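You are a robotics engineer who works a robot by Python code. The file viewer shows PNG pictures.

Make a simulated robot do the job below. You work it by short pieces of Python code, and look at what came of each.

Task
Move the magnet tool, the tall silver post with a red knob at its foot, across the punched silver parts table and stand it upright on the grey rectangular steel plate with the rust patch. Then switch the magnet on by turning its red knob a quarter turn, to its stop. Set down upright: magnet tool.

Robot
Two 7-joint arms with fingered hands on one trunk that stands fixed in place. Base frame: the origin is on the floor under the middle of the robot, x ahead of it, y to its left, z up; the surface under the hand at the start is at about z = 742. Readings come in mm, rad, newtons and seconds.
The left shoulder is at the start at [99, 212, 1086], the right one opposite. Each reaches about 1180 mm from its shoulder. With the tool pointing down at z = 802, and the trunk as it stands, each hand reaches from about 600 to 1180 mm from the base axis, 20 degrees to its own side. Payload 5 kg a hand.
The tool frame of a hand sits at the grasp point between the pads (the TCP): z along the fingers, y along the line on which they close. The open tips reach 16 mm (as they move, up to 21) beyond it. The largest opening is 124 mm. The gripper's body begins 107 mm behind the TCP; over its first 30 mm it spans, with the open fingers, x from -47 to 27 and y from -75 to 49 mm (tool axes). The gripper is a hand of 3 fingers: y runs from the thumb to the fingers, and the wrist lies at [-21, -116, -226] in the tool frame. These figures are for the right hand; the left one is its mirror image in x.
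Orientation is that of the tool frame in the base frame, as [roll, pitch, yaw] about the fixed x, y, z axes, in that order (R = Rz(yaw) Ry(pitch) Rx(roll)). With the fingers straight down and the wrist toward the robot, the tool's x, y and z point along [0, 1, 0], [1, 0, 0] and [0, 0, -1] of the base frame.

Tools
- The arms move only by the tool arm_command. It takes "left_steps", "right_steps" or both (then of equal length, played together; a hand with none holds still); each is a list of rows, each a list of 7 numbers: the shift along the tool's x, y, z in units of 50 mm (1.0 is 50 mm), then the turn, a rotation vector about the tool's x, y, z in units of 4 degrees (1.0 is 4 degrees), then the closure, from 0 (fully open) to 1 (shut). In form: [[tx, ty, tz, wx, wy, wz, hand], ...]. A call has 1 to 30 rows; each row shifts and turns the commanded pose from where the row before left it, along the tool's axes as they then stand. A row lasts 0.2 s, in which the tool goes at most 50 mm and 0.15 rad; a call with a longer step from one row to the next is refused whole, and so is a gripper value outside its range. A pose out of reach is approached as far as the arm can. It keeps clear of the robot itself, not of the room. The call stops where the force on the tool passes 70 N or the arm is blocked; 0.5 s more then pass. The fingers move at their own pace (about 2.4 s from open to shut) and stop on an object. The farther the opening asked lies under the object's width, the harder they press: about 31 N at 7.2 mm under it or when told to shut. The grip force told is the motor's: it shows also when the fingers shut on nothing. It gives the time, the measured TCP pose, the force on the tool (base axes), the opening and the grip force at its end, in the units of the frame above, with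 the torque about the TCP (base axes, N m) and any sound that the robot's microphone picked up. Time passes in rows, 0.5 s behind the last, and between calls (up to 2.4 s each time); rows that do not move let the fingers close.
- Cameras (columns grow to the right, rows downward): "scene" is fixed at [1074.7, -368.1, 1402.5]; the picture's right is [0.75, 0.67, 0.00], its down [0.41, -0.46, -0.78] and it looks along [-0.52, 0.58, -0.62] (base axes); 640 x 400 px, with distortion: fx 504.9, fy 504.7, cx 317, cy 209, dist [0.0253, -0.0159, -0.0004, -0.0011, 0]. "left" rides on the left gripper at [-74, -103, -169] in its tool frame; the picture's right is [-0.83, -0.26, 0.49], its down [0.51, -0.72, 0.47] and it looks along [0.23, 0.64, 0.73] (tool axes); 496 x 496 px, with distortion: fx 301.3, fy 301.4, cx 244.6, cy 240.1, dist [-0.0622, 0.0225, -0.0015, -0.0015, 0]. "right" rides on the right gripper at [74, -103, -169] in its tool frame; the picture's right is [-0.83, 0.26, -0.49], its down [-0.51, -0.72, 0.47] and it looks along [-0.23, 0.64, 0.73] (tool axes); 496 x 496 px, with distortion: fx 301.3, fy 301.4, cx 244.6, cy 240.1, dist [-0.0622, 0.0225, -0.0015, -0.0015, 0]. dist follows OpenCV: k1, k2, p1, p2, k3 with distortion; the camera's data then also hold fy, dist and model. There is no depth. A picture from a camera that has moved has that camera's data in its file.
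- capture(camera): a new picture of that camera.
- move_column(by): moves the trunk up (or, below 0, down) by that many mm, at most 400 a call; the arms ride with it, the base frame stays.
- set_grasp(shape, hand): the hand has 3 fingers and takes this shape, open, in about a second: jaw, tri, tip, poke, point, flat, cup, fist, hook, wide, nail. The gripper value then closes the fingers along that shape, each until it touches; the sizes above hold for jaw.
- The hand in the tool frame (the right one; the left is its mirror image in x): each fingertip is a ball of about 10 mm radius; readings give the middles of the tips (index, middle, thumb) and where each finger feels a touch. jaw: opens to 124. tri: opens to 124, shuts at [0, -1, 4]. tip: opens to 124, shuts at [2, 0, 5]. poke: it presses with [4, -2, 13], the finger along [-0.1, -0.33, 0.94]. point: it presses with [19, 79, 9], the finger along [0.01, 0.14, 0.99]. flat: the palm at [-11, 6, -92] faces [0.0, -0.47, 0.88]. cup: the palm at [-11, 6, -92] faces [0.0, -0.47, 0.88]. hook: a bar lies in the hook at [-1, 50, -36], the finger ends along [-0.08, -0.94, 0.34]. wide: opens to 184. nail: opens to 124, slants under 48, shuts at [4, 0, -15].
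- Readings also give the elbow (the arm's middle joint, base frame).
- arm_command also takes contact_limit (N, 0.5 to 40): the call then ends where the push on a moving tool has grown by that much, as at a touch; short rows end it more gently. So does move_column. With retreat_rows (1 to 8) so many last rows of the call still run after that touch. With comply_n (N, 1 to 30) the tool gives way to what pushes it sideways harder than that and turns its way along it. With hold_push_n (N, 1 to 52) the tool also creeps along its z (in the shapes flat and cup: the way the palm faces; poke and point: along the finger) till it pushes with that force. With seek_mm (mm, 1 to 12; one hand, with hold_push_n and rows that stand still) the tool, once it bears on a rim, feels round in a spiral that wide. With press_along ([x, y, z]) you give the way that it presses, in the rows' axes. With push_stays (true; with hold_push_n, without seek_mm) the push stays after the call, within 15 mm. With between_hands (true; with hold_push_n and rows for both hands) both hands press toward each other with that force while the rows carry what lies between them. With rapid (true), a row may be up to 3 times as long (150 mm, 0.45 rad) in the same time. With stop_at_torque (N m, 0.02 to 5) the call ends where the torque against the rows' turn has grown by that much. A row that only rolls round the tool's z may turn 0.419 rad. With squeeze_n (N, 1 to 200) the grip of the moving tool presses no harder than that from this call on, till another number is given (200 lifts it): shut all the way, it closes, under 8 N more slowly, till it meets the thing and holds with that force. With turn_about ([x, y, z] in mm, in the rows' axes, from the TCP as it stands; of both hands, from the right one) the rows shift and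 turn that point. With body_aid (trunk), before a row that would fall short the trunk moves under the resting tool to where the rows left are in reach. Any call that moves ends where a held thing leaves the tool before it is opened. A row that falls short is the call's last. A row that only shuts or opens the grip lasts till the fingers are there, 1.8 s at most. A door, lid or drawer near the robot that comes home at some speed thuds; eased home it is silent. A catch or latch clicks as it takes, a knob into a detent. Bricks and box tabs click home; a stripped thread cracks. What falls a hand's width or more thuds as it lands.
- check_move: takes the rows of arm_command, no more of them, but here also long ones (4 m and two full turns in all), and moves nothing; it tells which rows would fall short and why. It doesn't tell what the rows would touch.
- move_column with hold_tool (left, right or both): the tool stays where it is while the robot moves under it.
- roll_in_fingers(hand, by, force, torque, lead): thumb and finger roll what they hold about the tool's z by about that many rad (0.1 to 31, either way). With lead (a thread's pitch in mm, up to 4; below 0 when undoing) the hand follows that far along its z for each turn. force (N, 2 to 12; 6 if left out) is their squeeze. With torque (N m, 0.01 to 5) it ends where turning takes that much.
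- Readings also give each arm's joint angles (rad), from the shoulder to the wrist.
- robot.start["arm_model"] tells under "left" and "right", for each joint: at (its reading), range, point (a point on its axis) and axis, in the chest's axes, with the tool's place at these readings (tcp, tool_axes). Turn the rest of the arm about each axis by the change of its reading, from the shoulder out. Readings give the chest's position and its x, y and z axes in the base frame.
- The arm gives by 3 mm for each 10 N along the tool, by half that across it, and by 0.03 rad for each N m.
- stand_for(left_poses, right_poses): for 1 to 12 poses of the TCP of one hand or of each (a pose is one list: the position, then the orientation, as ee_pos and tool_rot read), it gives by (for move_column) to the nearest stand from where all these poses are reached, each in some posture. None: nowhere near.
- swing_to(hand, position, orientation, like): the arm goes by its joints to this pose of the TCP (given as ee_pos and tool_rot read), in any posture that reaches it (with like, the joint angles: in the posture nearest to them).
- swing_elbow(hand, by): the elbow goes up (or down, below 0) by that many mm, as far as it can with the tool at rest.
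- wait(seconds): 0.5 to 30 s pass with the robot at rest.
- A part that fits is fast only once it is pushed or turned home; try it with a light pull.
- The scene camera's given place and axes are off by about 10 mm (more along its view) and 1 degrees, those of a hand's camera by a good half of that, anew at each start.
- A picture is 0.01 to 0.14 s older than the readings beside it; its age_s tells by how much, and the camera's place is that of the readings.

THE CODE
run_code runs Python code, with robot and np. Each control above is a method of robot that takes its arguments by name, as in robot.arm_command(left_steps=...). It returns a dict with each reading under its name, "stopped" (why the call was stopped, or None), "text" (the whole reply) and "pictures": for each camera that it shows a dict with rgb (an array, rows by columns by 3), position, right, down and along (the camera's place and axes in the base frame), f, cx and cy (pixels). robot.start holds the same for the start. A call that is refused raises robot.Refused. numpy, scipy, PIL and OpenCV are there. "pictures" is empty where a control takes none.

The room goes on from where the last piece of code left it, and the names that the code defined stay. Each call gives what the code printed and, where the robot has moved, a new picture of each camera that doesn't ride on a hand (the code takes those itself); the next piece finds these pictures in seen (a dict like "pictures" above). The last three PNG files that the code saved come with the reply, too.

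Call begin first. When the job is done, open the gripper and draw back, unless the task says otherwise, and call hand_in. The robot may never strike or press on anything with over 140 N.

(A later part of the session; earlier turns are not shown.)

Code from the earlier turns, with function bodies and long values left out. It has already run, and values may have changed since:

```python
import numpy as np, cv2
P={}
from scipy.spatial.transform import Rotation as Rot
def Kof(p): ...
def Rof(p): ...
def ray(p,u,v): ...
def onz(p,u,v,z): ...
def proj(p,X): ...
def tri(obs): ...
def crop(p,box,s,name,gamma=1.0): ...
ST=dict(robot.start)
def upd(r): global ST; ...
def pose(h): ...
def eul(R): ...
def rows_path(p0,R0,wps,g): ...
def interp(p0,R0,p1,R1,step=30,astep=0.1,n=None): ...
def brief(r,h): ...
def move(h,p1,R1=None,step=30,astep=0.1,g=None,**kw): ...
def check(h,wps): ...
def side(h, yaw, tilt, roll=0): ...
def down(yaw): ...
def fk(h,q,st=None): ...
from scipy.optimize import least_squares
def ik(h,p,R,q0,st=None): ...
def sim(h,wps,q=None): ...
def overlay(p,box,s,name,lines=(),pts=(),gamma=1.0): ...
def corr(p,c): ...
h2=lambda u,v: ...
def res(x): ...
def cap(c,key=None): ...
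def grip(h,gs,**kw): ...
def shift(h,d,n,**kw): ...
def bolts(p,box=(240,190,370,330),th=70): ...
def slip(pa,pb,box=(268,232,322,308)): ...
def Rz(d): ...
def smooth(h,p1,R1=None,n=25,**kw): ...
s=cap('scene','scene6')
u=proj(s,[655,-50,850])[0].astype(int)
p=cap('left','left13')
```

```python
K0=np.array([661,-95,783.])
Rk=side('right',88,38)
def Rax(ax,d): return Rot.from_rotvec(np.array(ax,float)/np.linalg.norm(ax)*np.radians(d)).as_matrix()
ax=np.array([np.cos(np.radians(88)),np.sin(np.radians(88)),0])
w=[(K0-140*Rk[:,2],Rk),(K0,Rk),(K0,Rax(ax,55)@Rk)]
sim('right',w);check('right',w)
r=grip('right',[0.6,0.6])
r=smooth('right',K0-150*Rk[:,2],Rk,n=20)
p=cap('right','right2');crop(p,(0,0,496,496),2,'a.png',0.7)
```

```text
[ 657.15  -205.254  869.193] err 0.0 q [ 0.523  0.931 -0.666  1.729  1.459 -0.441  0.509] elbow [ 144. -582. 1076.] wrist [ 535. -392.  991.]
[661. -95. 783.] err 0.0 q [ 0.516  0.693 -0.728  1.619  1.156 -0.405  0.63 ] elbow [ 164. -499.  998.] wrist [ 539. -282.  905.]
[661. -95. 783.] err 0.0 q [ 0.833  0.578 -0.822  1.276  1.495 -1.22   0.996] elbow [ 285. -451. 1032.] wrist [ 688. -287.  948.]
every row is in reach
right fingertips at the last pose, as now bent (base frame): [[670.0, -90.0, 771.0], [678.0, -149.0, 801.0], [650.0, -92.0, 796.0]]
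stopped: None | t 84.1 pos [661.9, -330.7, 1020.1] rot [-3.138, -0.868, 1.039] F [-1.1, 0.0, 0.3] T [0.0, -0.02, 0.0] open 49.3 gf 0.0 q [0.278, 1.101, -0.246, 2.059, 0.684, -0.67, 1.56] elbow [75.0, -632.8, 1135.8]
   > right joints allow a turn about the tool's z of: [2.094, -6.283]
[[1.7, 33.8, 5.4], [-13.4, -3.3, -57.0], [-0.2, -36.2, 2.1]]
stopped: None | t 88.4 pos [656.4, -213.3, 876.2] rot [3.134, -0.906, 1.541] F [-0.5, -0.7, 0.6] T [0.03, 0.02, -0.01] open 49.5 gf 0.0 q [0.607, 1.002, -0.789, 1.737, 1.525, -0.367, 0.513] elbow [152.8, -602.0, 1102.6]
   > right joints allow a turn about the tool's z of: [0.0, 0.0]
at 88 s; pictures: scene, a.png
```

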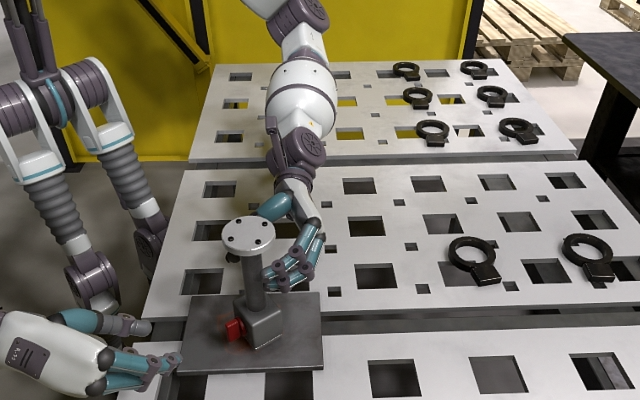

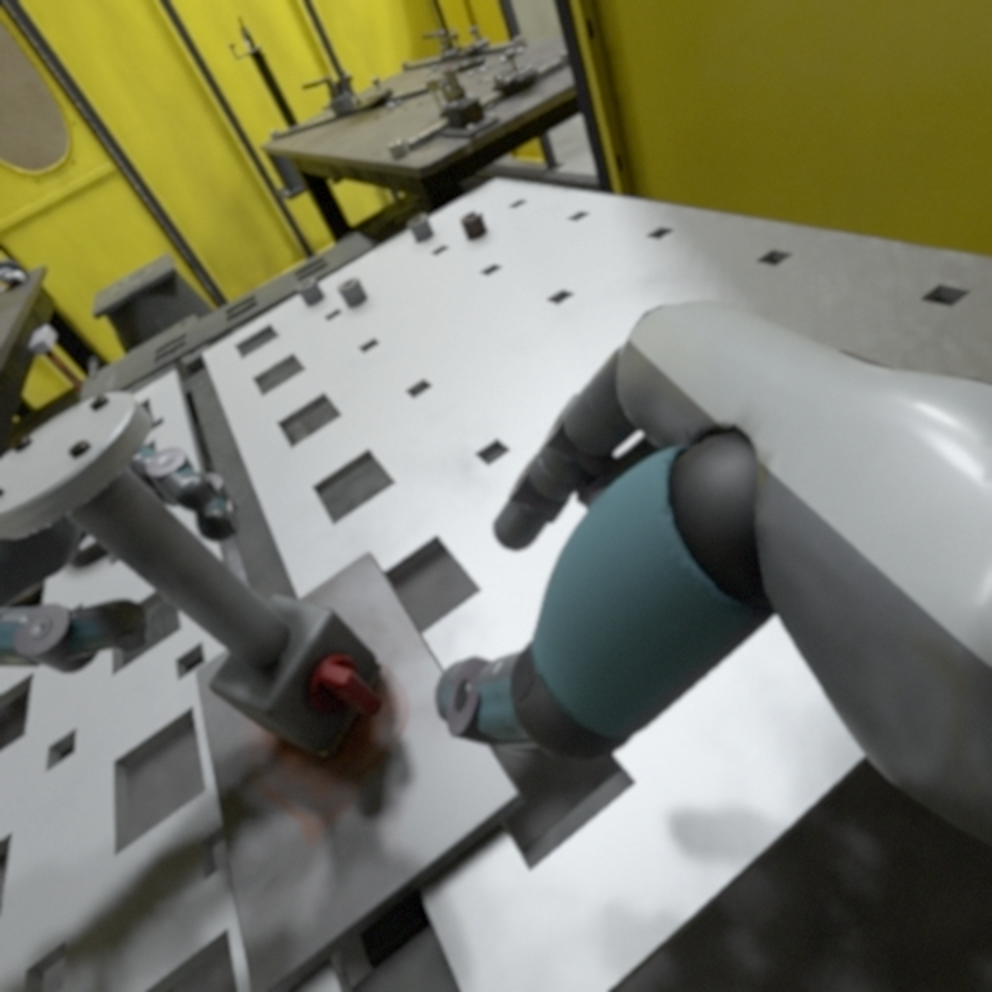

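```python
P['scene7']=seen['scene'];STS={'right2':dict(ST)}
crop(P['right2'],(90,250,290,450),6,'a.png',0.7)
r=smooth('right',K0-70*Rk[:,2],Rk,n=12)
p=cap('right','right3');STS['right3']=dict(ST);crop(p,(100,220,300,420),6,'b.png',0.7)
s=cap('scene','scene8');crop(s,(130,270,330,400),7,'c.png',0.8)
```

```text
stopped: None | t 91.1 pos [658.7, -149.6, 825.2] rot [-3.14, -0.912, 1.534] F [0.0, -0.1, 0.0] T [0.02, -0.01, 0.02] open 49.5 gf 0.0 q [0.6, 0.867, -0.829, 1.684, 1.312, -0.346, 0.641] elbow [169.4, -560.9, 1057.7]
   > right joints allow a turn about the tool's z of: [2.793, 0.0]
at 91 s; pictures: scene, a.png, b.png, c.png
```

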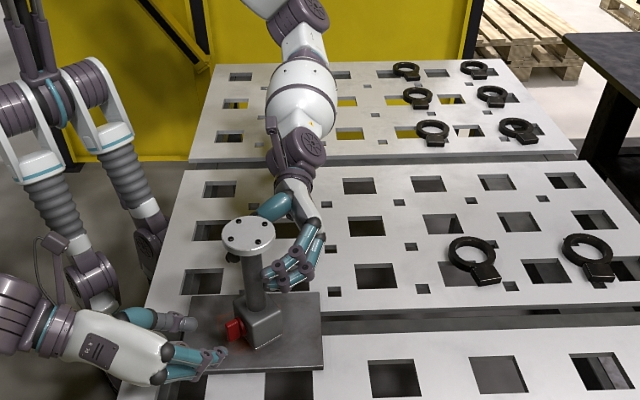

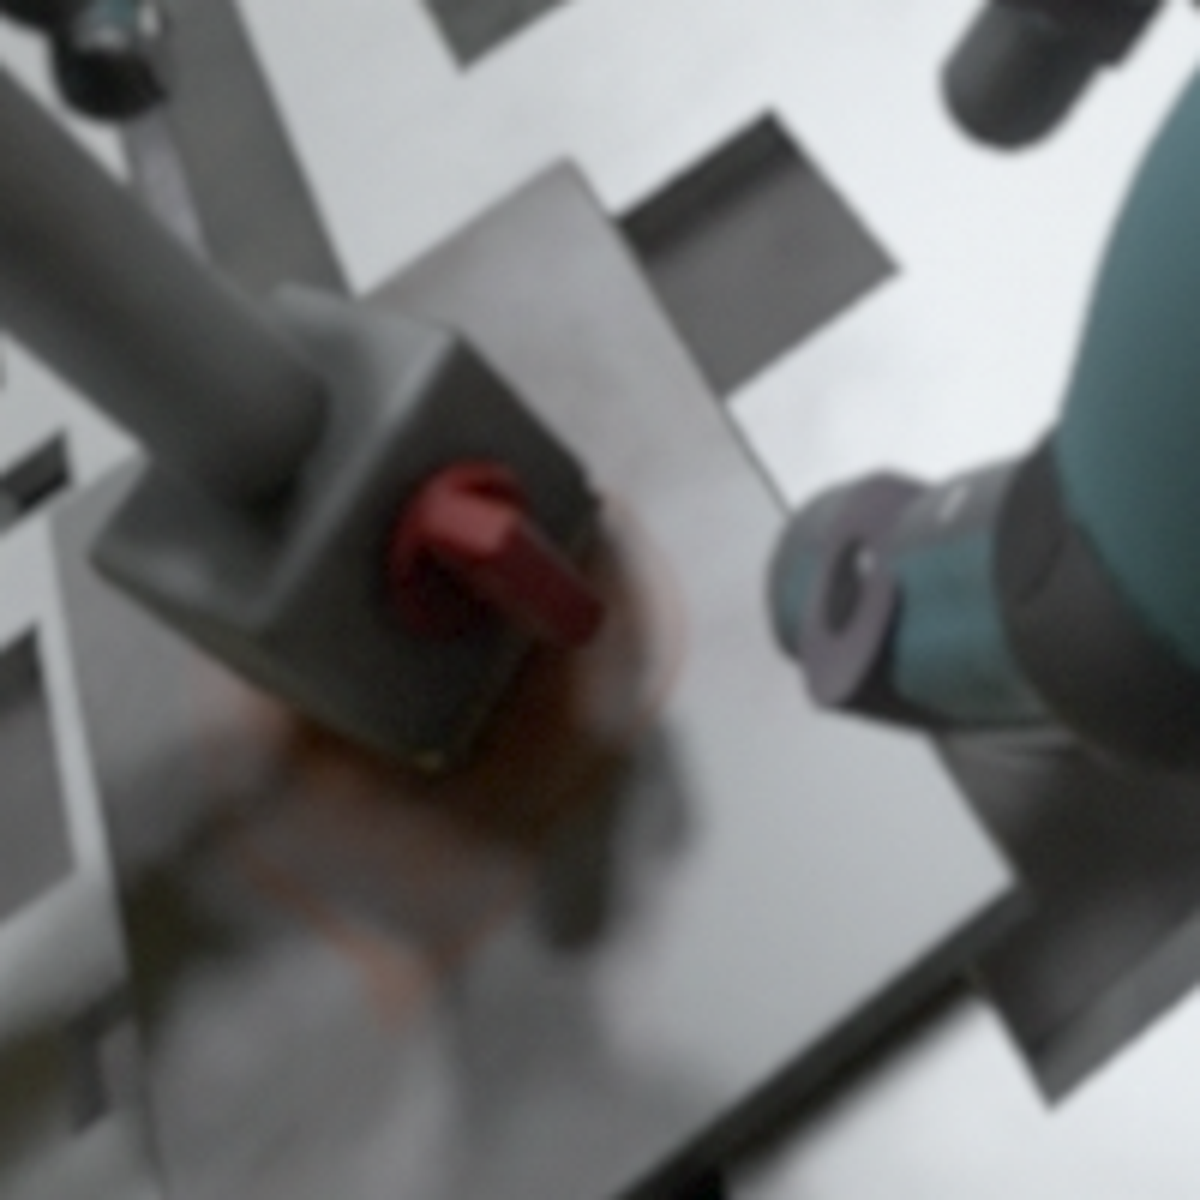

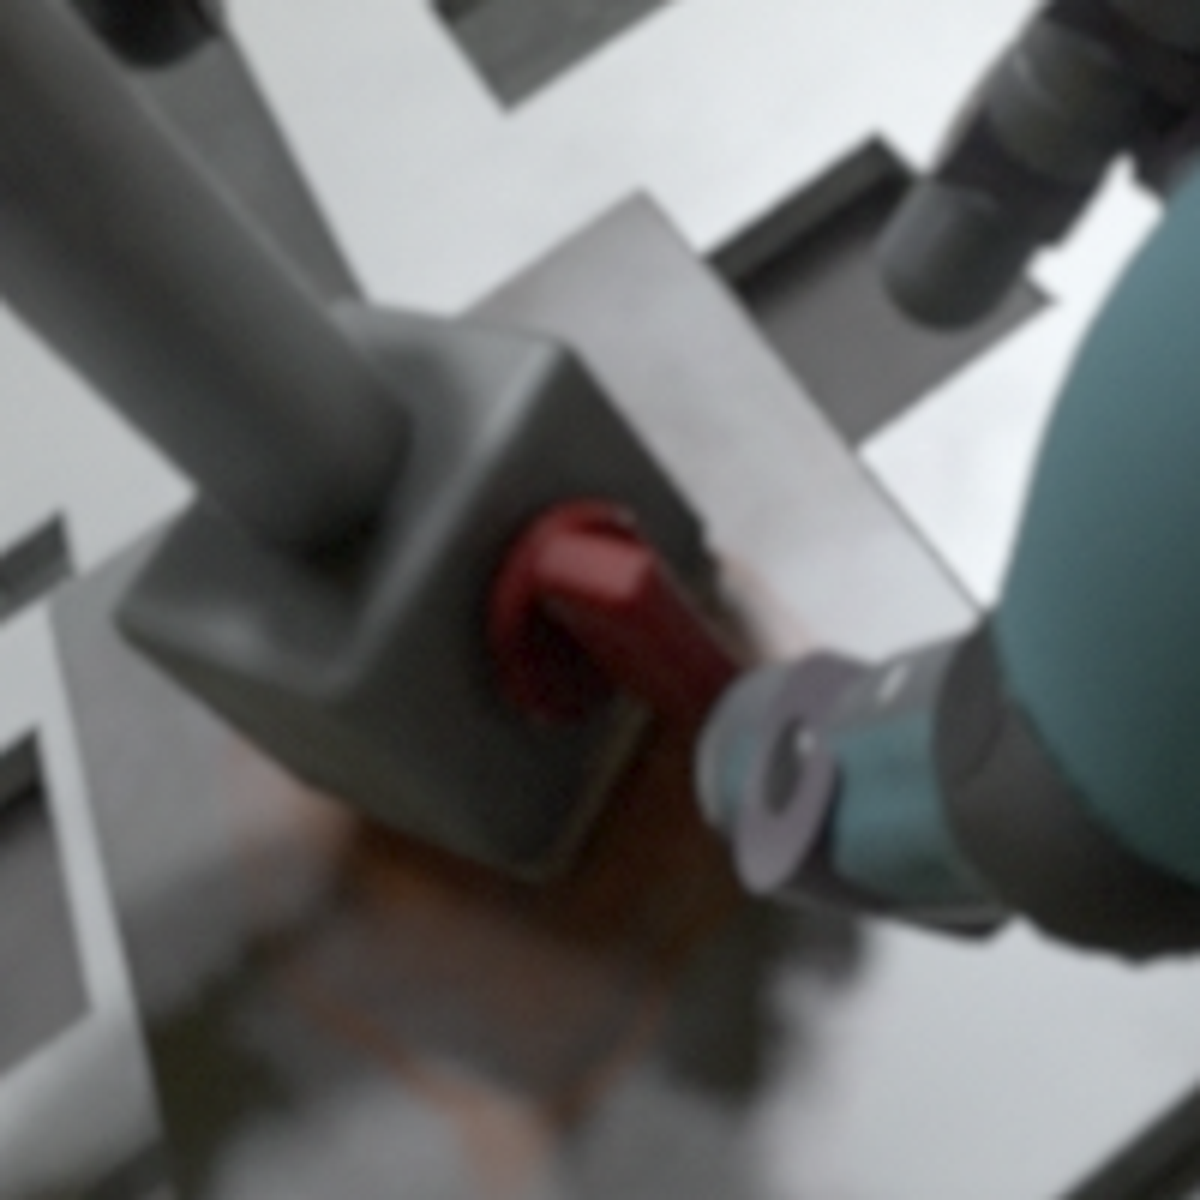

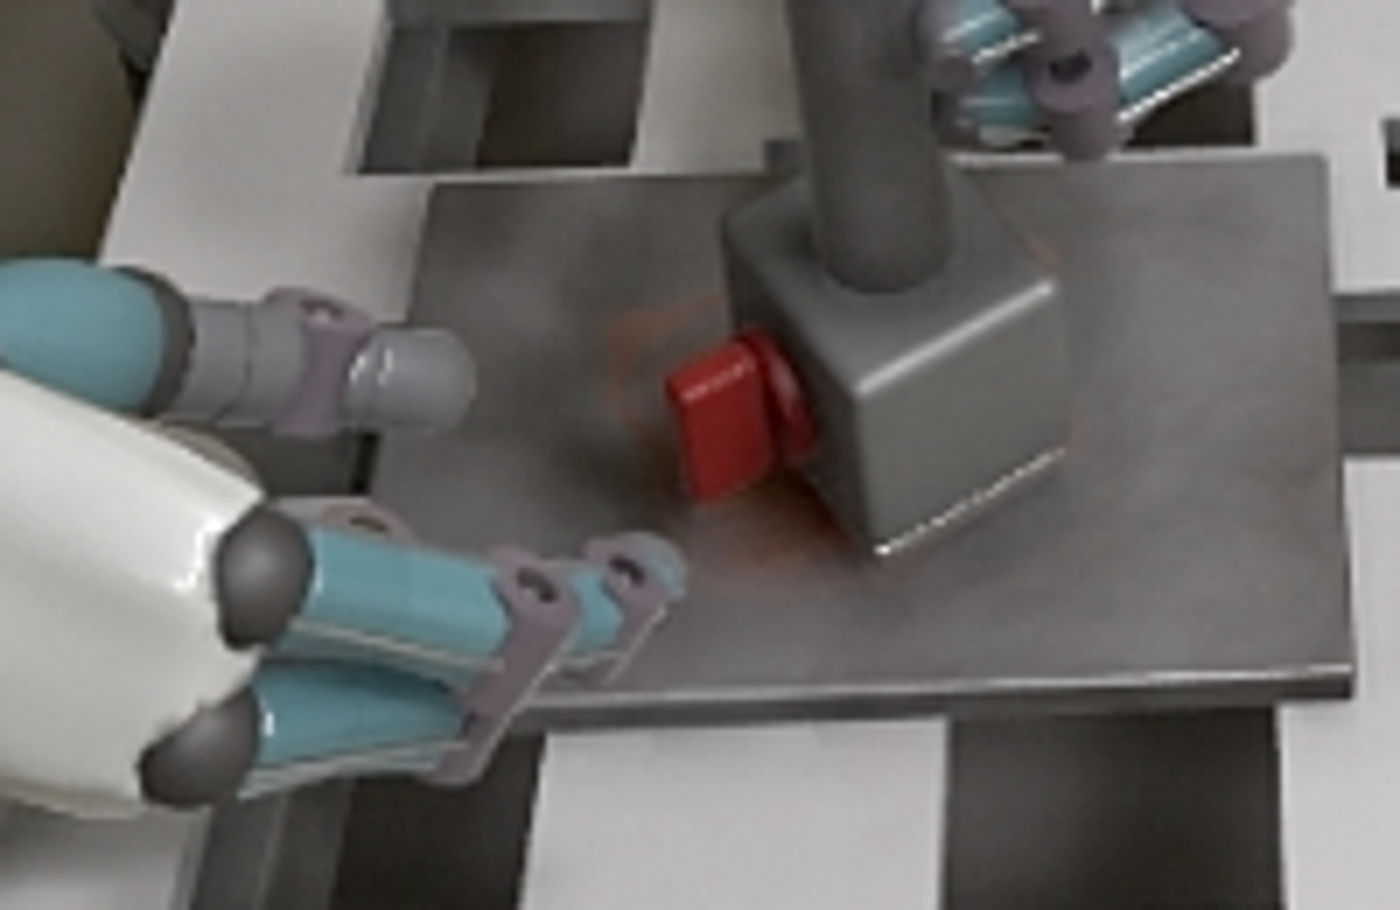

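```python
c2=lambda u,v:('right2',np.array([90+u/6-.5,250+v/6-.5]))
c3=lambda u,v:('right3',np.array([100+u/6-.5,220+v/6-.5]))
c8=lambda u,v:('scene8',np.array([130+u/7-.5,270+v/7-.5]))
f2=lambda k,u,v:(k,np.array([u/2-.5,v/2-.5]))
tab=[[f2('scene8',737,721),f2('right2',315,488),f2('right1',308,669),f2('right',379,610)],
     [f2('scene8',828,718),f2('right2',367,450),f2('right1',287,606),f2('right',348,527)],
     [f2('scene8',845,793),f2('right2',393,480),f2('right1',342,593),f2('right',413,514)],
     [f2('scene8',742,796),c2(464,72),c3(509,114),f2('right1',360,652),f2('right',443,589)],
     [c2(772,107),c3(878,130),f2('right1',390,733)],[c2(903,268),c3(1058,298)]]
pl=[[c8(1325,155),f2('right',222,780),f2('right1',184,802)],
    [c8(1352,668),f2('right',433,690),f2('right1',346,735),c2(568,157),c3(640,190)],
    [f2('scene8',355,740),c2(1015,885)]]
def mag(m):
    cx,cy,yaw,w,d,zt,zk,hl,th,out=m
    R=Rz(yaw);T=lambda a,b,z:np.array([cx,cy,0])+R@[a,b,0]+[0,0,z]
    return [(T(-w/2,-d/2,zt),[c2(262,625),c3(345,692),c8(727,232)]),(T(w/2,-d/2,zt),[c2(455,335),c3(563,345),c8(860,390)]),
      (T(-w/2,d/2,zt),[c2(92,555),c3(115,615)]),(T(w/2,d/2,zt),[c2(285,288),c3(340,300),c8(1055,285)]),
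      (T(th/2,-out,zk+hl),[c2(520,518),c3(655,565),c8(681,398)]),(T(-th/2,-out,zk+hl),[c2(492,558),c3(622,606),c8(668,380)]),
      (T(th/2,-out,zk-hl),[c2(603,606),c8(706,503)]),(T(-th/2,-out,zk-hl),[c2(577,645),c8(692,490)])]
p3,R3=pose('right');tp=[p3+R3@np.array(t) for t in ST['right_fingertips']]
def res(x):
    cr,cs,m,zp=x[:6],x[6:12],x[12:22],x[22];out=[]
    cam={k:corr(P[k],cs if k.startswith('scene') else cr) for k in ['right','right1','right2','right3','scene8']}
    def add(X,ob,w=1):
        for k,uv in ob: out.extend((proj(cam[k],X)[0]-uv)*w)
    for i,f in enumerate(tab): add([x[23+2*i],x[24+2*i],742],f)
    for i,f in enumerate(pl): add([x[35+2*i],x[36+2*i],zp],f)
    for X,f in mag(m): add(X,f)
    add(tp[0],[c3(945,268),c8(645,575)]);add(tp[2],[c8(425,380)]);add(tp[2],[c3(785,770)],0.4)
    out+=list(cr[:3]/6)+list(cr[3:]/0.012)+list(cs[:3]/10)+list(cs[3:]/0.02)
    return np.array(out)
x0=np.r_[np.zeros(12),661,-52,-2,60,50,812,783,18,10,52,752,np.ravel([onz(P[f[0][0]],*f[0][1],742)[:2] for f in tab]),np.ravel([onz(P[f[0][0]],*f[0][1],752)[:2] for f in pl])]
s=least_squares(res,x0,loss='soft_l1');print(s.x[:6],s.x[6:12]);print(s.x[12:23]);print(s.x[35:]);print(s.fun.round(1));CR=s.x[:6];CS=s.x[6:12];M=s.x[12:22];ZP=s.x[22]
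```

```text
[-1.033 -0.991 -6.076 -0.01  -0.004 -0.014] [-0.483 -0.648 -0.8    0.003 -0.011 -0.011]
[662.418 -55.767 -11.098  57.39   47.683 816.977 791.98   16.287   7.232
  51.139 753.63 ]
[ 673.271   72.296  776.7    -31.546  625.945 -184.584]
[  0.6   0.5  10.1  17.6  -0.9   1.   -0.2  -0.6  -0.    1.2 -25.7  17.2
  -0.2   0.1   0.9  -0.6  -1.4  -0.2 -10.8 -15.6  -0.3  -0.3   1.8  -0.4
   0.9  -6.3  26.7 -17.1  29.1 -19.5  -2.9   2.3  -2.9   2.2   0.4   0.
  -0.3   0.4   0.2  -0.4   0.6  -0.1  -0.4   0.1   0.1  -0.    0.5  -0.1
  -0.7   0.2   0.1   0.    0.8   0.5  -0.3  -0.3  -0.1  -0.1  -0.4  -0.1
   0.1   1.6  -0.4   0.3   1.    0.2  -1.3   0.4  -0.3  -1.5   0.7  -0.
  -0.5   0.   -0.1   0.3   0.6  -0.6  -0.5  -0.3   0.4   0.   -0.4   0.7
  -0.3   0.2  -0.2   0.1  -1.1  -0.7   1.    0.7   0.6  -0.1   0.1   0.3
   0.6   0.1   0.8   0.   -0.2  -0.4   1.7  -0.3  -0.5  -1.7  -0.7  -0.2
  -0.1  -0.2  -0.4   0.2   1.5  -0.   -0.2  -0.2  -1.   -0.9  -0.3  -1.2
  -0.   -0.1  -0.1   0.1  -0.6  -0.6]
at 91 s; pictures: none, as the robot has not moved
```

```python
tab=[[f2('scene8',737,721),c2(464,72),c3(509,114),f2('right1',308,669),f2('right',379,610)],
     [f2('scene8',828,718),f2('right2',315,488),f2('right1',287,606),f2('right',348,527)],
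     [f2('scene8',845,793),f2('right2',367,450),f2('right1',342,593),f2('right',413,514)],
     [f2('scene8',742,796),f2('right2',393,480),f2('right1',360,652),f2('right',443,589)],
     [c2(772,107),c3(878,130),f2('right1',390,733)],[c2(903,268),c3(1058,298)]]
s=least_squares(res,x0,loss='soft_l1');print(s.x[:6],s.x[6:12]);print(s.x[12:23]);print(s.x[35:]);print(s.fun.round(1));CR=s.x[:6];CS=s.x[6:12];M=s.x[12:22];ZP=s.x[22]
def model(m,ang=0):
    cx,cy,yaw,w,d,zt,zk,hl,th,out=m
    R=Rz(yaw);T=lambda a,b,z:np.array([cx,cy,0])+R@[a,b,0]+[0,0,z]
    sq=[(-1,-1),(1,-1),(1,1),(-1,1),(-1,-1)]
    L=[[T(a*w/2,b*d/2,z) for a,b in sq] for z in (zt,ZP)]
    c,sn=np.cos(np.radians(ang)),np.sin(np.radians(ang))
    W=lambda a,b,y:T(a*th/2*c+b*hl*sn,y,zk-a*th/2*sn+b*hl*c)
    for y in(-out,-d/2-6): L.append([W(a,b,y) for a,b in sq])
    L+=[[W(a,b,-out),W(a,b,-d/2-6)] for a,b in sq[:4]]
    L.append([T(16*np.cos(t),-d/2,zk+16*np.sin(t)) for t in np.linspace(0,2*np.pi,30)])
    L.append([T(0,0,zt),T(0,0,965)])
    return L
overlay(corr(P['right3'],CR),(100,220,300,420),6,'a.png',model(M),tp,0.7)
overlay(corr(P['scene8'],CS),(150,200,330,400),6,'b.png',model(M),tp,0.7)
```

```text
[-1.621 -1.056 -6.511 -0.01  -0.001 -0.013] [ 0.535 -1.499  0.188  0.001 -0.013 -0.012]
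[662.462 -55.92  -11.184  57.412  47.637 817.059 791.957  16.331   7.254
  51.078 753.658]
[ 673.47    72.04   776.79   -31.996  625.765 -184.685]
[ 0.1  0.9  0.3 -0.1 -0.5 -0.5 -0.9  1.5 -0.  -0.  -0.3  0.8 -0.5 -1.4
 -1.   0.6  0.1 -0.1 -0.8 -0.7  1.  -0.4 -1.4 -0.4  0.6 -0.7  2.8 -0.9
  0.9  1.7  0.1  0.4  0.7 -0.1  0.4 -0.  -0.3  0.3  0.1 -0.3  0.5 -0.1
 -0.4  0.1  0.3 -0.   0.7 -0.1 -0.9  0.4  0.1  0.3  0.8  0.6 -0.5 -0.2
 -0.2 -0.1 -0.4 -0.2  0.1  1.4 -0.4  0.3  0.9  0.3 -1.2  0.4 -0.2 -1.6
  0.7 -0.  -0.5 -0.  -0.1  0.3  0.6 -0.6 -0.4 -0.3  0.3  0.  -0.4  0.7
 -0.2  0.2 -0.3  0.1 -1.  -0.7  1.   0.7  0.5 -0.1  0.2  0.3  0.6  0.1
  0.8  0.1 -0.2 -0.4  1.7 -0.3 -0.5 -1.7 -0.8 -0.2 -0.1 -0.2 -0.4  0.1
  1.6 -0.1 -0.3 -0.2 -1.1 -0.9 -0.1 -1.1  0.1 -0.1  0.   0.1 -0.7 -0.6]
at 91 s; pictures: a.png, b.png
```

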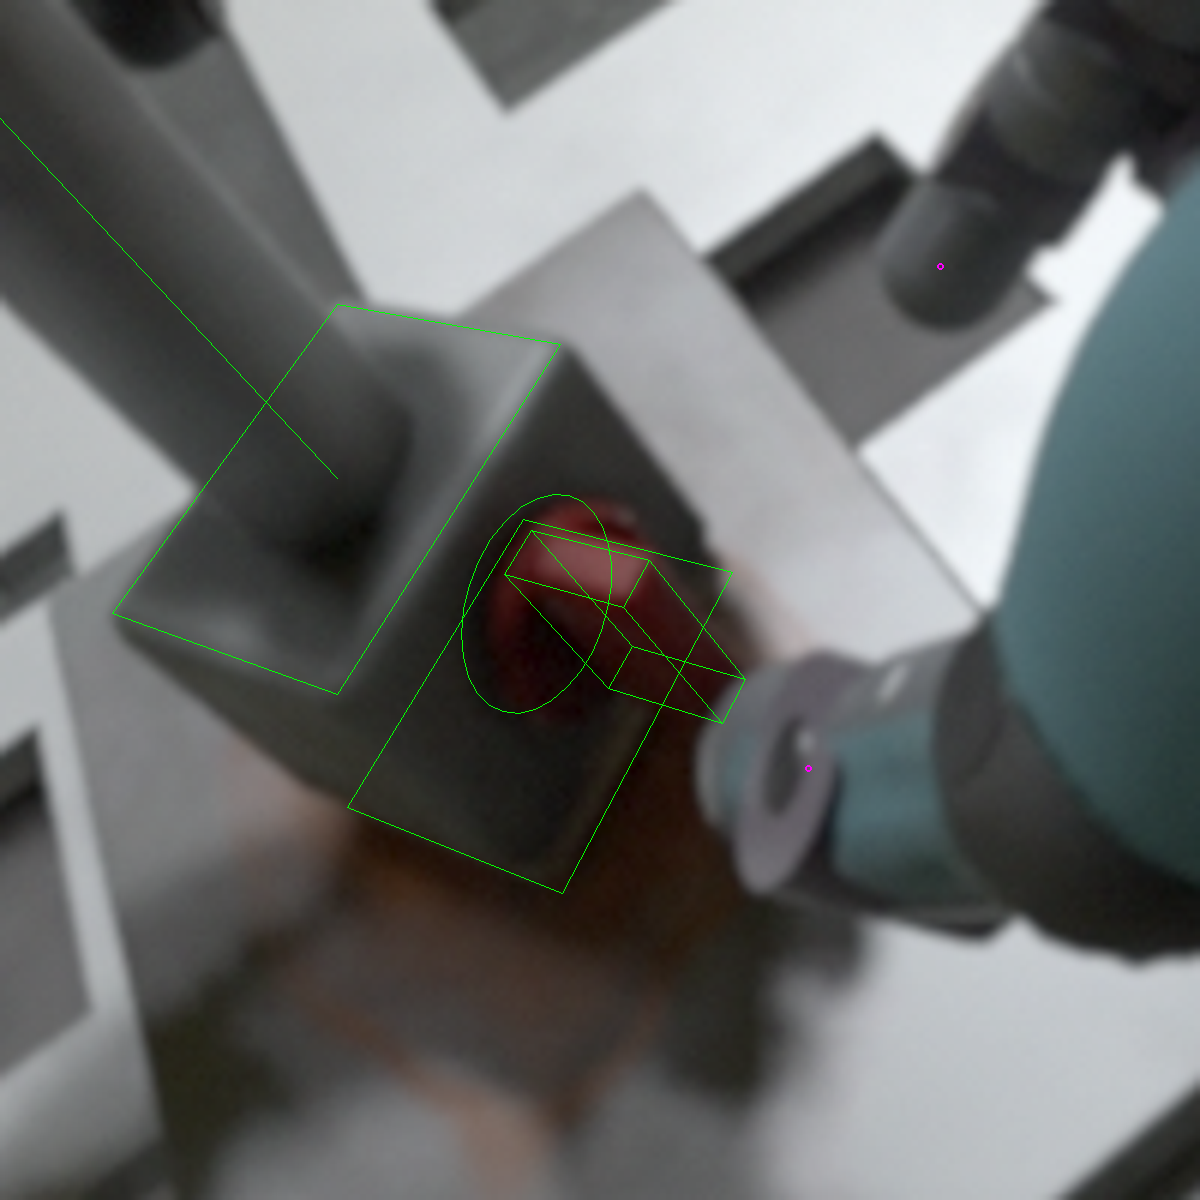

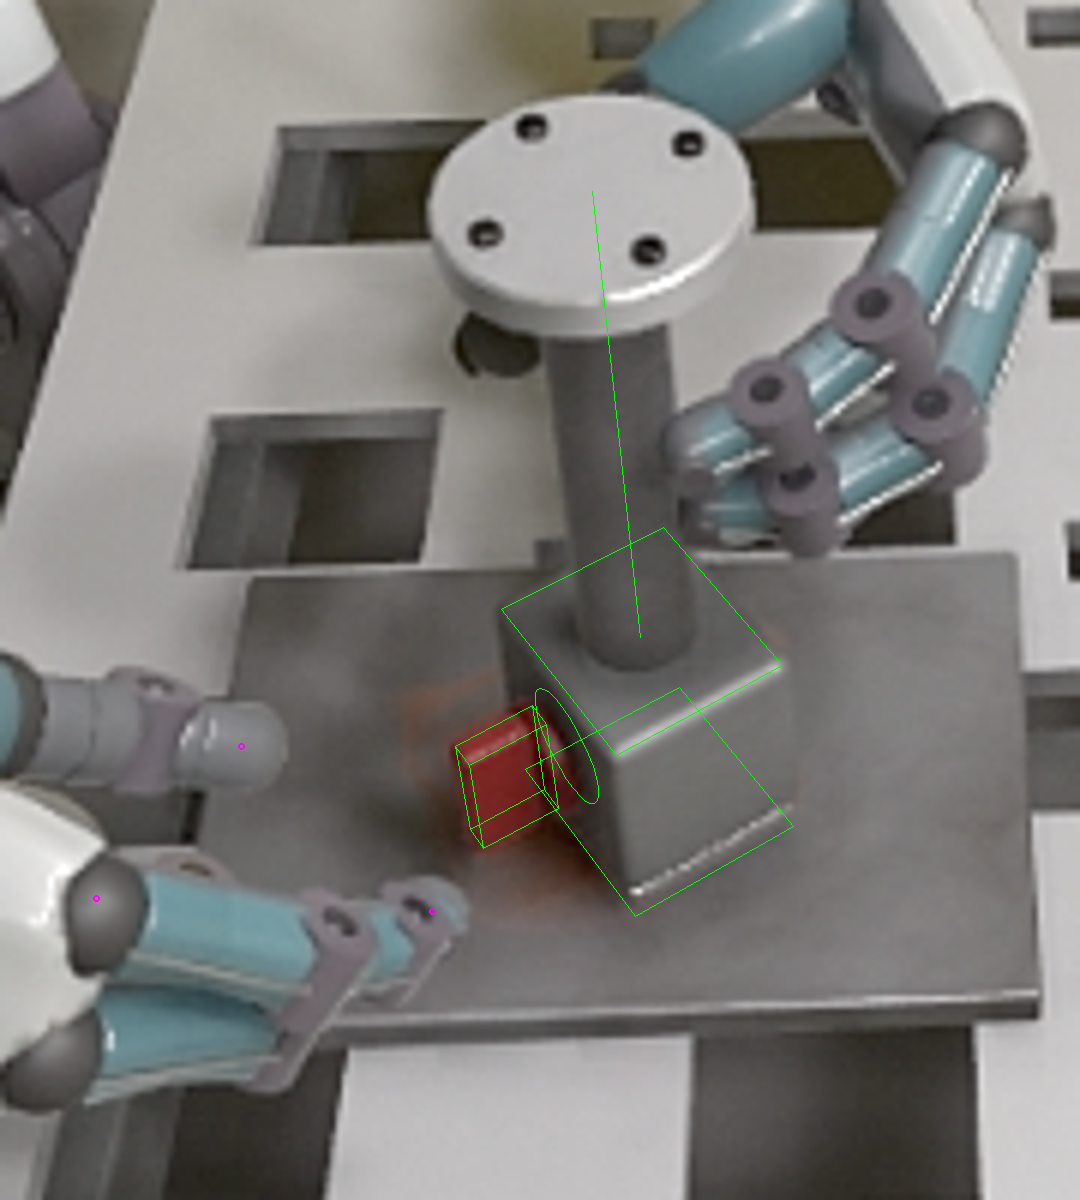

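```python
C=np.array([M[0],M[1],M[6]]);yawk=90+M[2]
ax=np.array([np.cos(np.radians(yawk)),np.sin(np.radians(yawk)),0]);rt=np.array([ax[1],-ax[0],0])
Kp=C-45.5*ax
R0k=side('right',yawk-14,35);pc=np.array([1.3,0,4.2])
pk=Kp-R0k@pc
w=[(pk-28*ax,R0k),(pk,R0k)]+[(Kp-Rax(ax,a)@R0k@pc,Rax(ax,a)@R0k) for a in (20,40,60,80,90)]
sim('right',w);check('right',w)
r=grip('right',[0.76,0.76])
r=smooth('right',pk-28*ax+[0,0,3],R0k,n=14)
def rep():
    p,R=pose('right');t=[p+R@np.array(x) for x in ST['right_fingertips']]
    for n,x in zip(['index','middle','thumb'],t): print(n,'right %.1f up %.1f out %.1f'%((x-C)@rt,(x-C)[2],-(x-C)@ax))
    return t
def look(ang=0,mod=True):
    t=rep();p=cap('right');s=cap('scene')
    overlay(corr(p,CR),(140,220,340,420),5,'a.png',model(M,ang)[2:-2] if mod else [],t,0.65)
    overlay(corr(s,CS),(150,260,310,400),7,'b.png',model(M,ang)[:-2] if mod else [],t,0.7)
    return p,s
_=look()
```

```text
[ 646.424 -131.812  793.301] err 0.0 q [ 0.166  0.416 -0.271  1.809  0.466 -0.537  1.079] elbow [  36. -396.  912.] wrist [ 458. -261.  905.]
[ 651.855 -104.344  793.301] err 0.0 q [ 0.18   0.359 -0.28   1.803  0.412 -0.56   1.084] elbow [  42. -370.  903.] wrist [ 463. -233.  905.]
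[ 652.366 -104.445  793.567] err 0.0 q [ 0.292  0.384 -0.286  1.795  0.565 -0.94   1.201] elbow [  92. -381.  911.] wrist [ 511. -243.  953.]
[ 652.935 -104.557  793.638] err 0.0 q [ 0.427  0.383 -0.292  1.698  0.738 -1.264  1.299] elbow [ 151. -381.  924.] wrist [ 572. -255.  982.]
[ 653.494 -104.668  793.506] err 0.0 q [ 0.562  0.355 -0.295  1.521  0.898 -1.538  1.38 ] elbow [ 209. -368.  940.] wrist [ 638. -268.  988.]
[ 653.975 -104.763  793.188] err 0.0 q [ 0.693  0.307 -0.295  1.276  1.026 -1.769  1.447] elbow [ 265. -346.  962.] wrist [ 703. -281.  970.]
[ 654.167 -104.801  792.97 ] err 0.0 q [ 0.758  0.278 -0.294  1.127  1.077 -1.869  1.474] elbow [ 292. -333.  975.] wrist [ 732. -287.  953.]
every row is in reach
right fingertips at the last pose, as now bent (base frame): [[651.0, -109.0, 759.0], [666.0, -161.0, 810.0], [655.0, -95.0, 827.0]]
stopped: None | t 92.6 pos [658.7, -149.9, 825.2] rot [-3.14, -0.911, 1.534] F [0.4, -0.4, 0.7] T [-0.04, 0.01, 0.0] open 29.8 gf 0.1 q [0.6, 0.867, -0.829, 1.684, 1.312, -0.346, 0.641] elbow [169.4, -560.9, 1057.7]
   > right joints allow a turn about the tool's z of: [2.793, 0.0]
[[2.2, 24.1, 4.5], [-13.5, -3.7, -56.4], [0.5, -26.1, 4.0]]
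stopped: None | t 95.7 pos [644.9, -132.3, 796.0] rot [3.139, -0.956, 1.137] F [0.0, 0.4, 0.2] T [0.01, 0.0, -0.01] open 29.7 gf 0.2 q [0.19, 0.49, -0.346, 1.81, 0.408, -0.508, 1.213] elbow [47.5, -427.0, 925.6]
   > right joints allow a turn about the tool's z of: [2.443, -5.585]
index right 22.2 up 3.3 out 79.3
middle right -18.9 up 25.5 out 129.8
thumb right -26.9 up 1.4 out 68.5
at 96 s; pictures: scene, a.png, b.png
```

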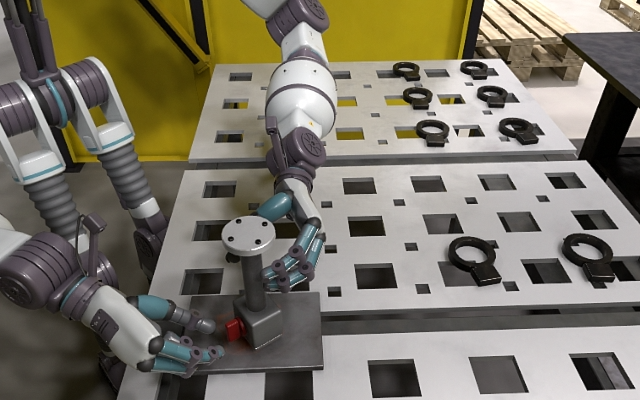

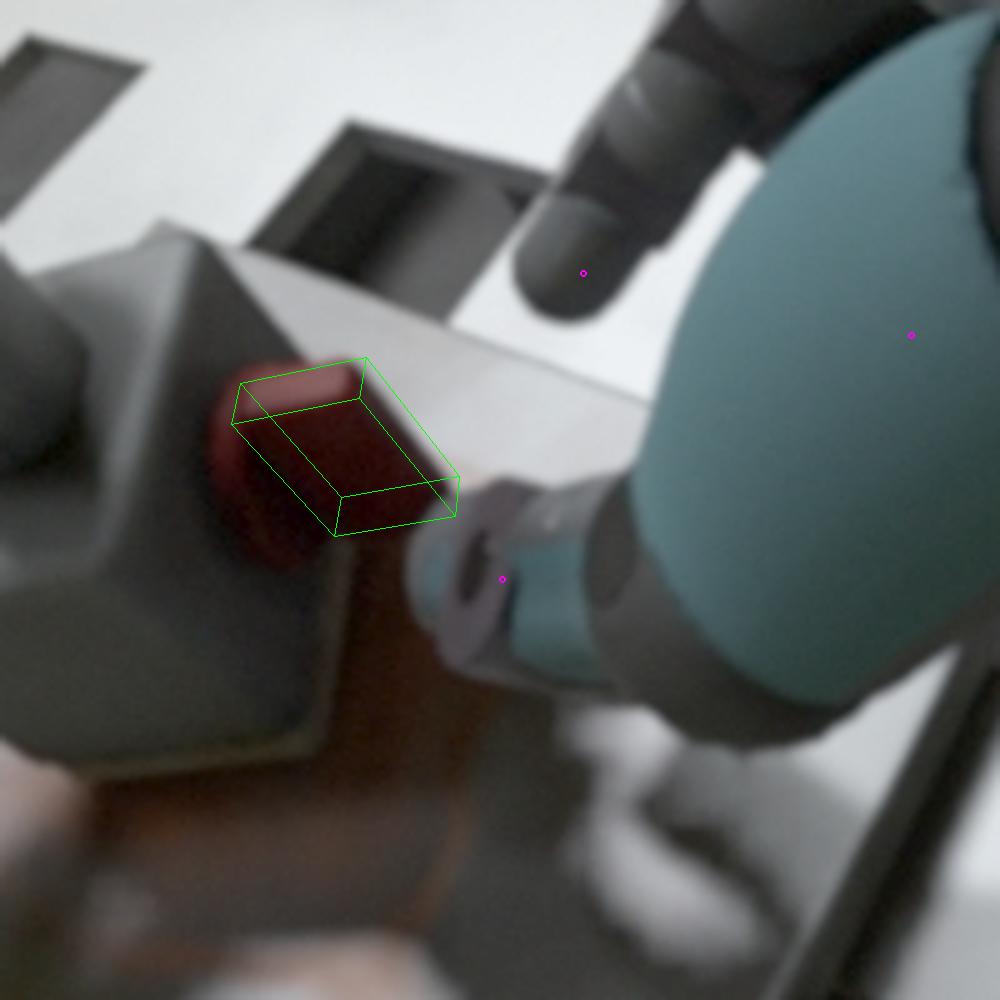

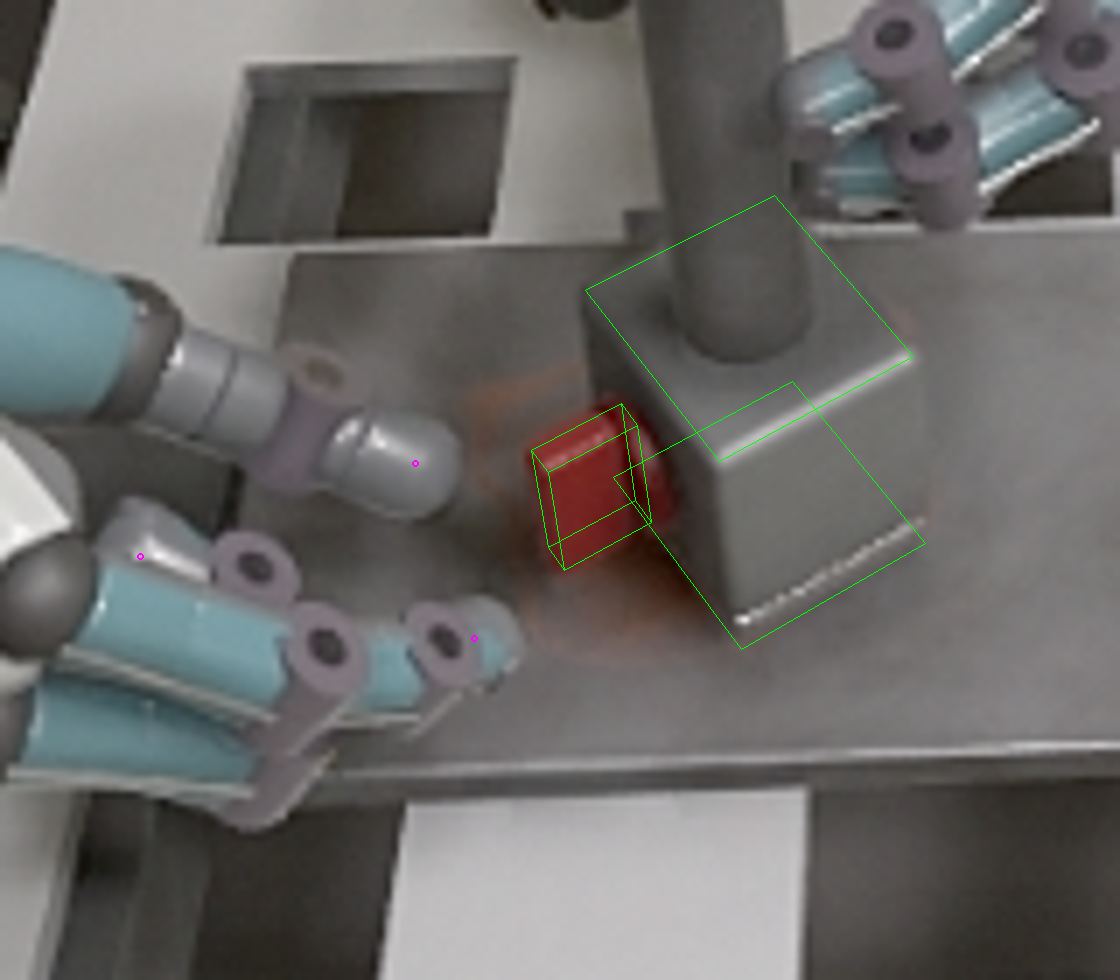

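```python
r=grip('right',[0.84,0.84])
r=shift('right',rt*1.8+ax*10+[0,0,-2],4,contact_limit=3);rep()
if not r['stopped']:
    r=shift('right',ax*16,8,contact_limit=3)
_=look()
```

```text
stopped: None | t 97.1 pos [644.9, -132.4, 795.9] rot [3.139, -0.956, 1.137] F [0.1, 0.3, 0.1] T [0.01, 0.05, -0.01] open 16.3 gf 0.1 q [0.19, 0.49, -0.346, 1.81, 0.408, -0.508, 1.213] elbow [47.5, -427.0, 925.6]
   > right joints allow a turn about the tool's z of: [2.443, -5.585]
[[2.0, 18.6, 4.9], [-12.9, -3.6, -57.3], [-0.7, -19.6, 4.2]]
stopped: None | t 98.4 pos [650.6, -121.8, 794.4] rot [3.139, -0.956, 1.137] F [-0.3, 0.1, 0.2] T [0.01, 0.02, -0.01] open 17.0 gf 0.1 q [0.199, 0.464, -0.351, 1.799, 0.391, -0.517, 1.211] elbow [49.7, -413.5, 922.7]
   > right joints allow a turn about the tool's z of: [2.443, -5.585]
index right 20.4 up 1.3 out 66.4
middle right -15.3 up 24.9 out 118.7
thumb right -19.4 up 0.1 out 59.6
stopped: None | t 100.4 pos [652.0, -107.0, 793.4] rot [-3.141, -0.956, 1.135] F [-0.4, -0.2, 0.1] T [-0.01, 0.0, -0.01] open 17.0 gf 0.1 q [0.206, 0.431, -0.354, 1.794, 0.365, -0.529, 1.208] elbow [56.1, -397.8, 917.2]
   > right joints allow a turn about the tool's z of: [2.443, -5.585]
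index right 18.9 up 0.2 out 51.6
middle right -16.7 up 24.0 out 104.0
thumb right -20.9 up -0.9 out 44.8
at 100 s; pictures: scene, a.png, b.png
```

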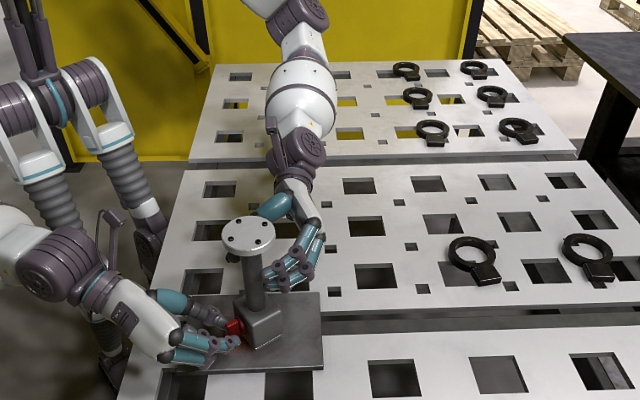

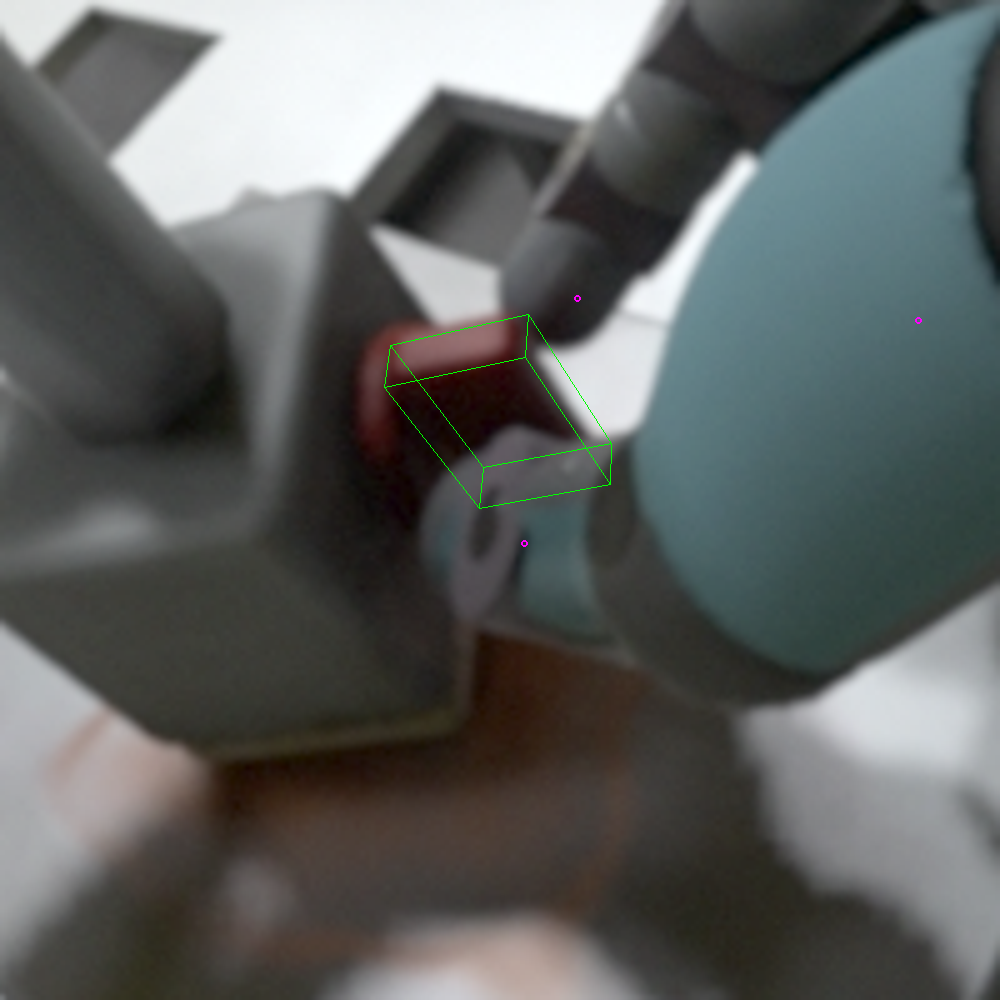

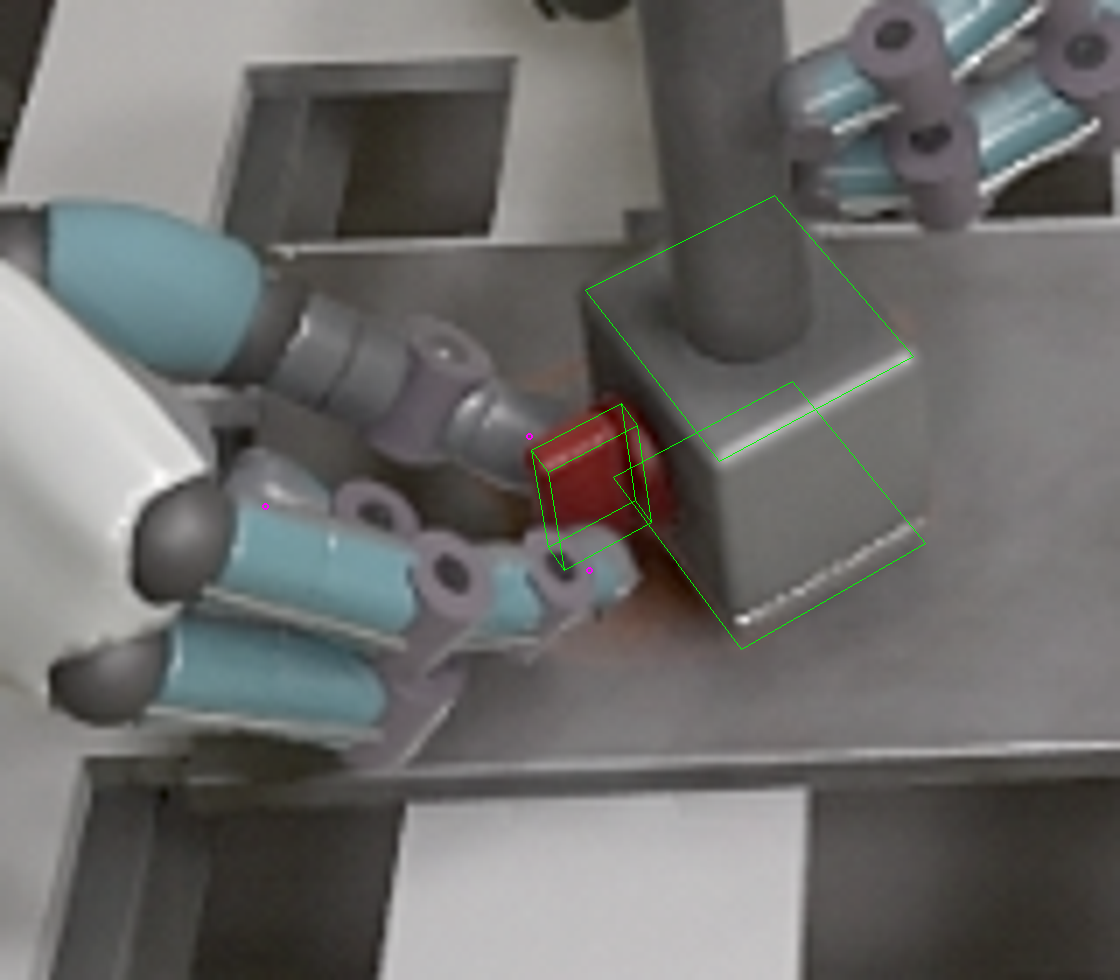

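```python
r=shift('right',ax*6+rt*0.5,8,contact_limit=2.5)
r=upd(robot.wait(seconds=0.5));brief(r,'right')
_=look()
```

```text
stopped: stopped in row 8 (right hand): the force on the tool changed by as much as was asked; the commanded pose now lies on the row's line, as far along as the tool got | t 103.0 pos [653.5, -102.8, 793.9] rot [3.139, -0.956, 1.139] F [-0.6, -2.7, 0.1] T [0.0, -0.03, 0.06] open 19.8 gf 0.1 q [0.209, 0.426, -0.356, 1.792, 0.361, -0.532, 1.208] elbow [51.5, -398.9, 917.5]
   > right_touch: [-, -, [5.7, -19.6, 10.4]]
   > right joints allow a turn about the tool's z of: [2.443, -5.585]
   > stopped in row 8 (right hand): the force on the tool changed by as much as was asked; the commanded pose now lies on the row's line, as far along as the tool got
stopped: None | t 103.5 pos [653.9, -102.8, 793.9] rot [3.139, -0.956, 1.139] F [-1.1, -3.0, -0.3] T [-0.01, 0.01, 0.05] open 20.4 gf 0.1 q [0.209, 0.426, -0.356, 1.792, 0.361, -0.532, 1.206] elbow [51.5, -398.9, 917.5]
   > right_touch: [-, -, [4.1, -19.7, 11.2]]
index right 20.0 up 0.8 out 47.0
middle right -15.7 up 24.4 out 99.5
thumb right -18.7 up 0.5 out 40.7
at 103 s; pictures: scene, a.png, b.png
```

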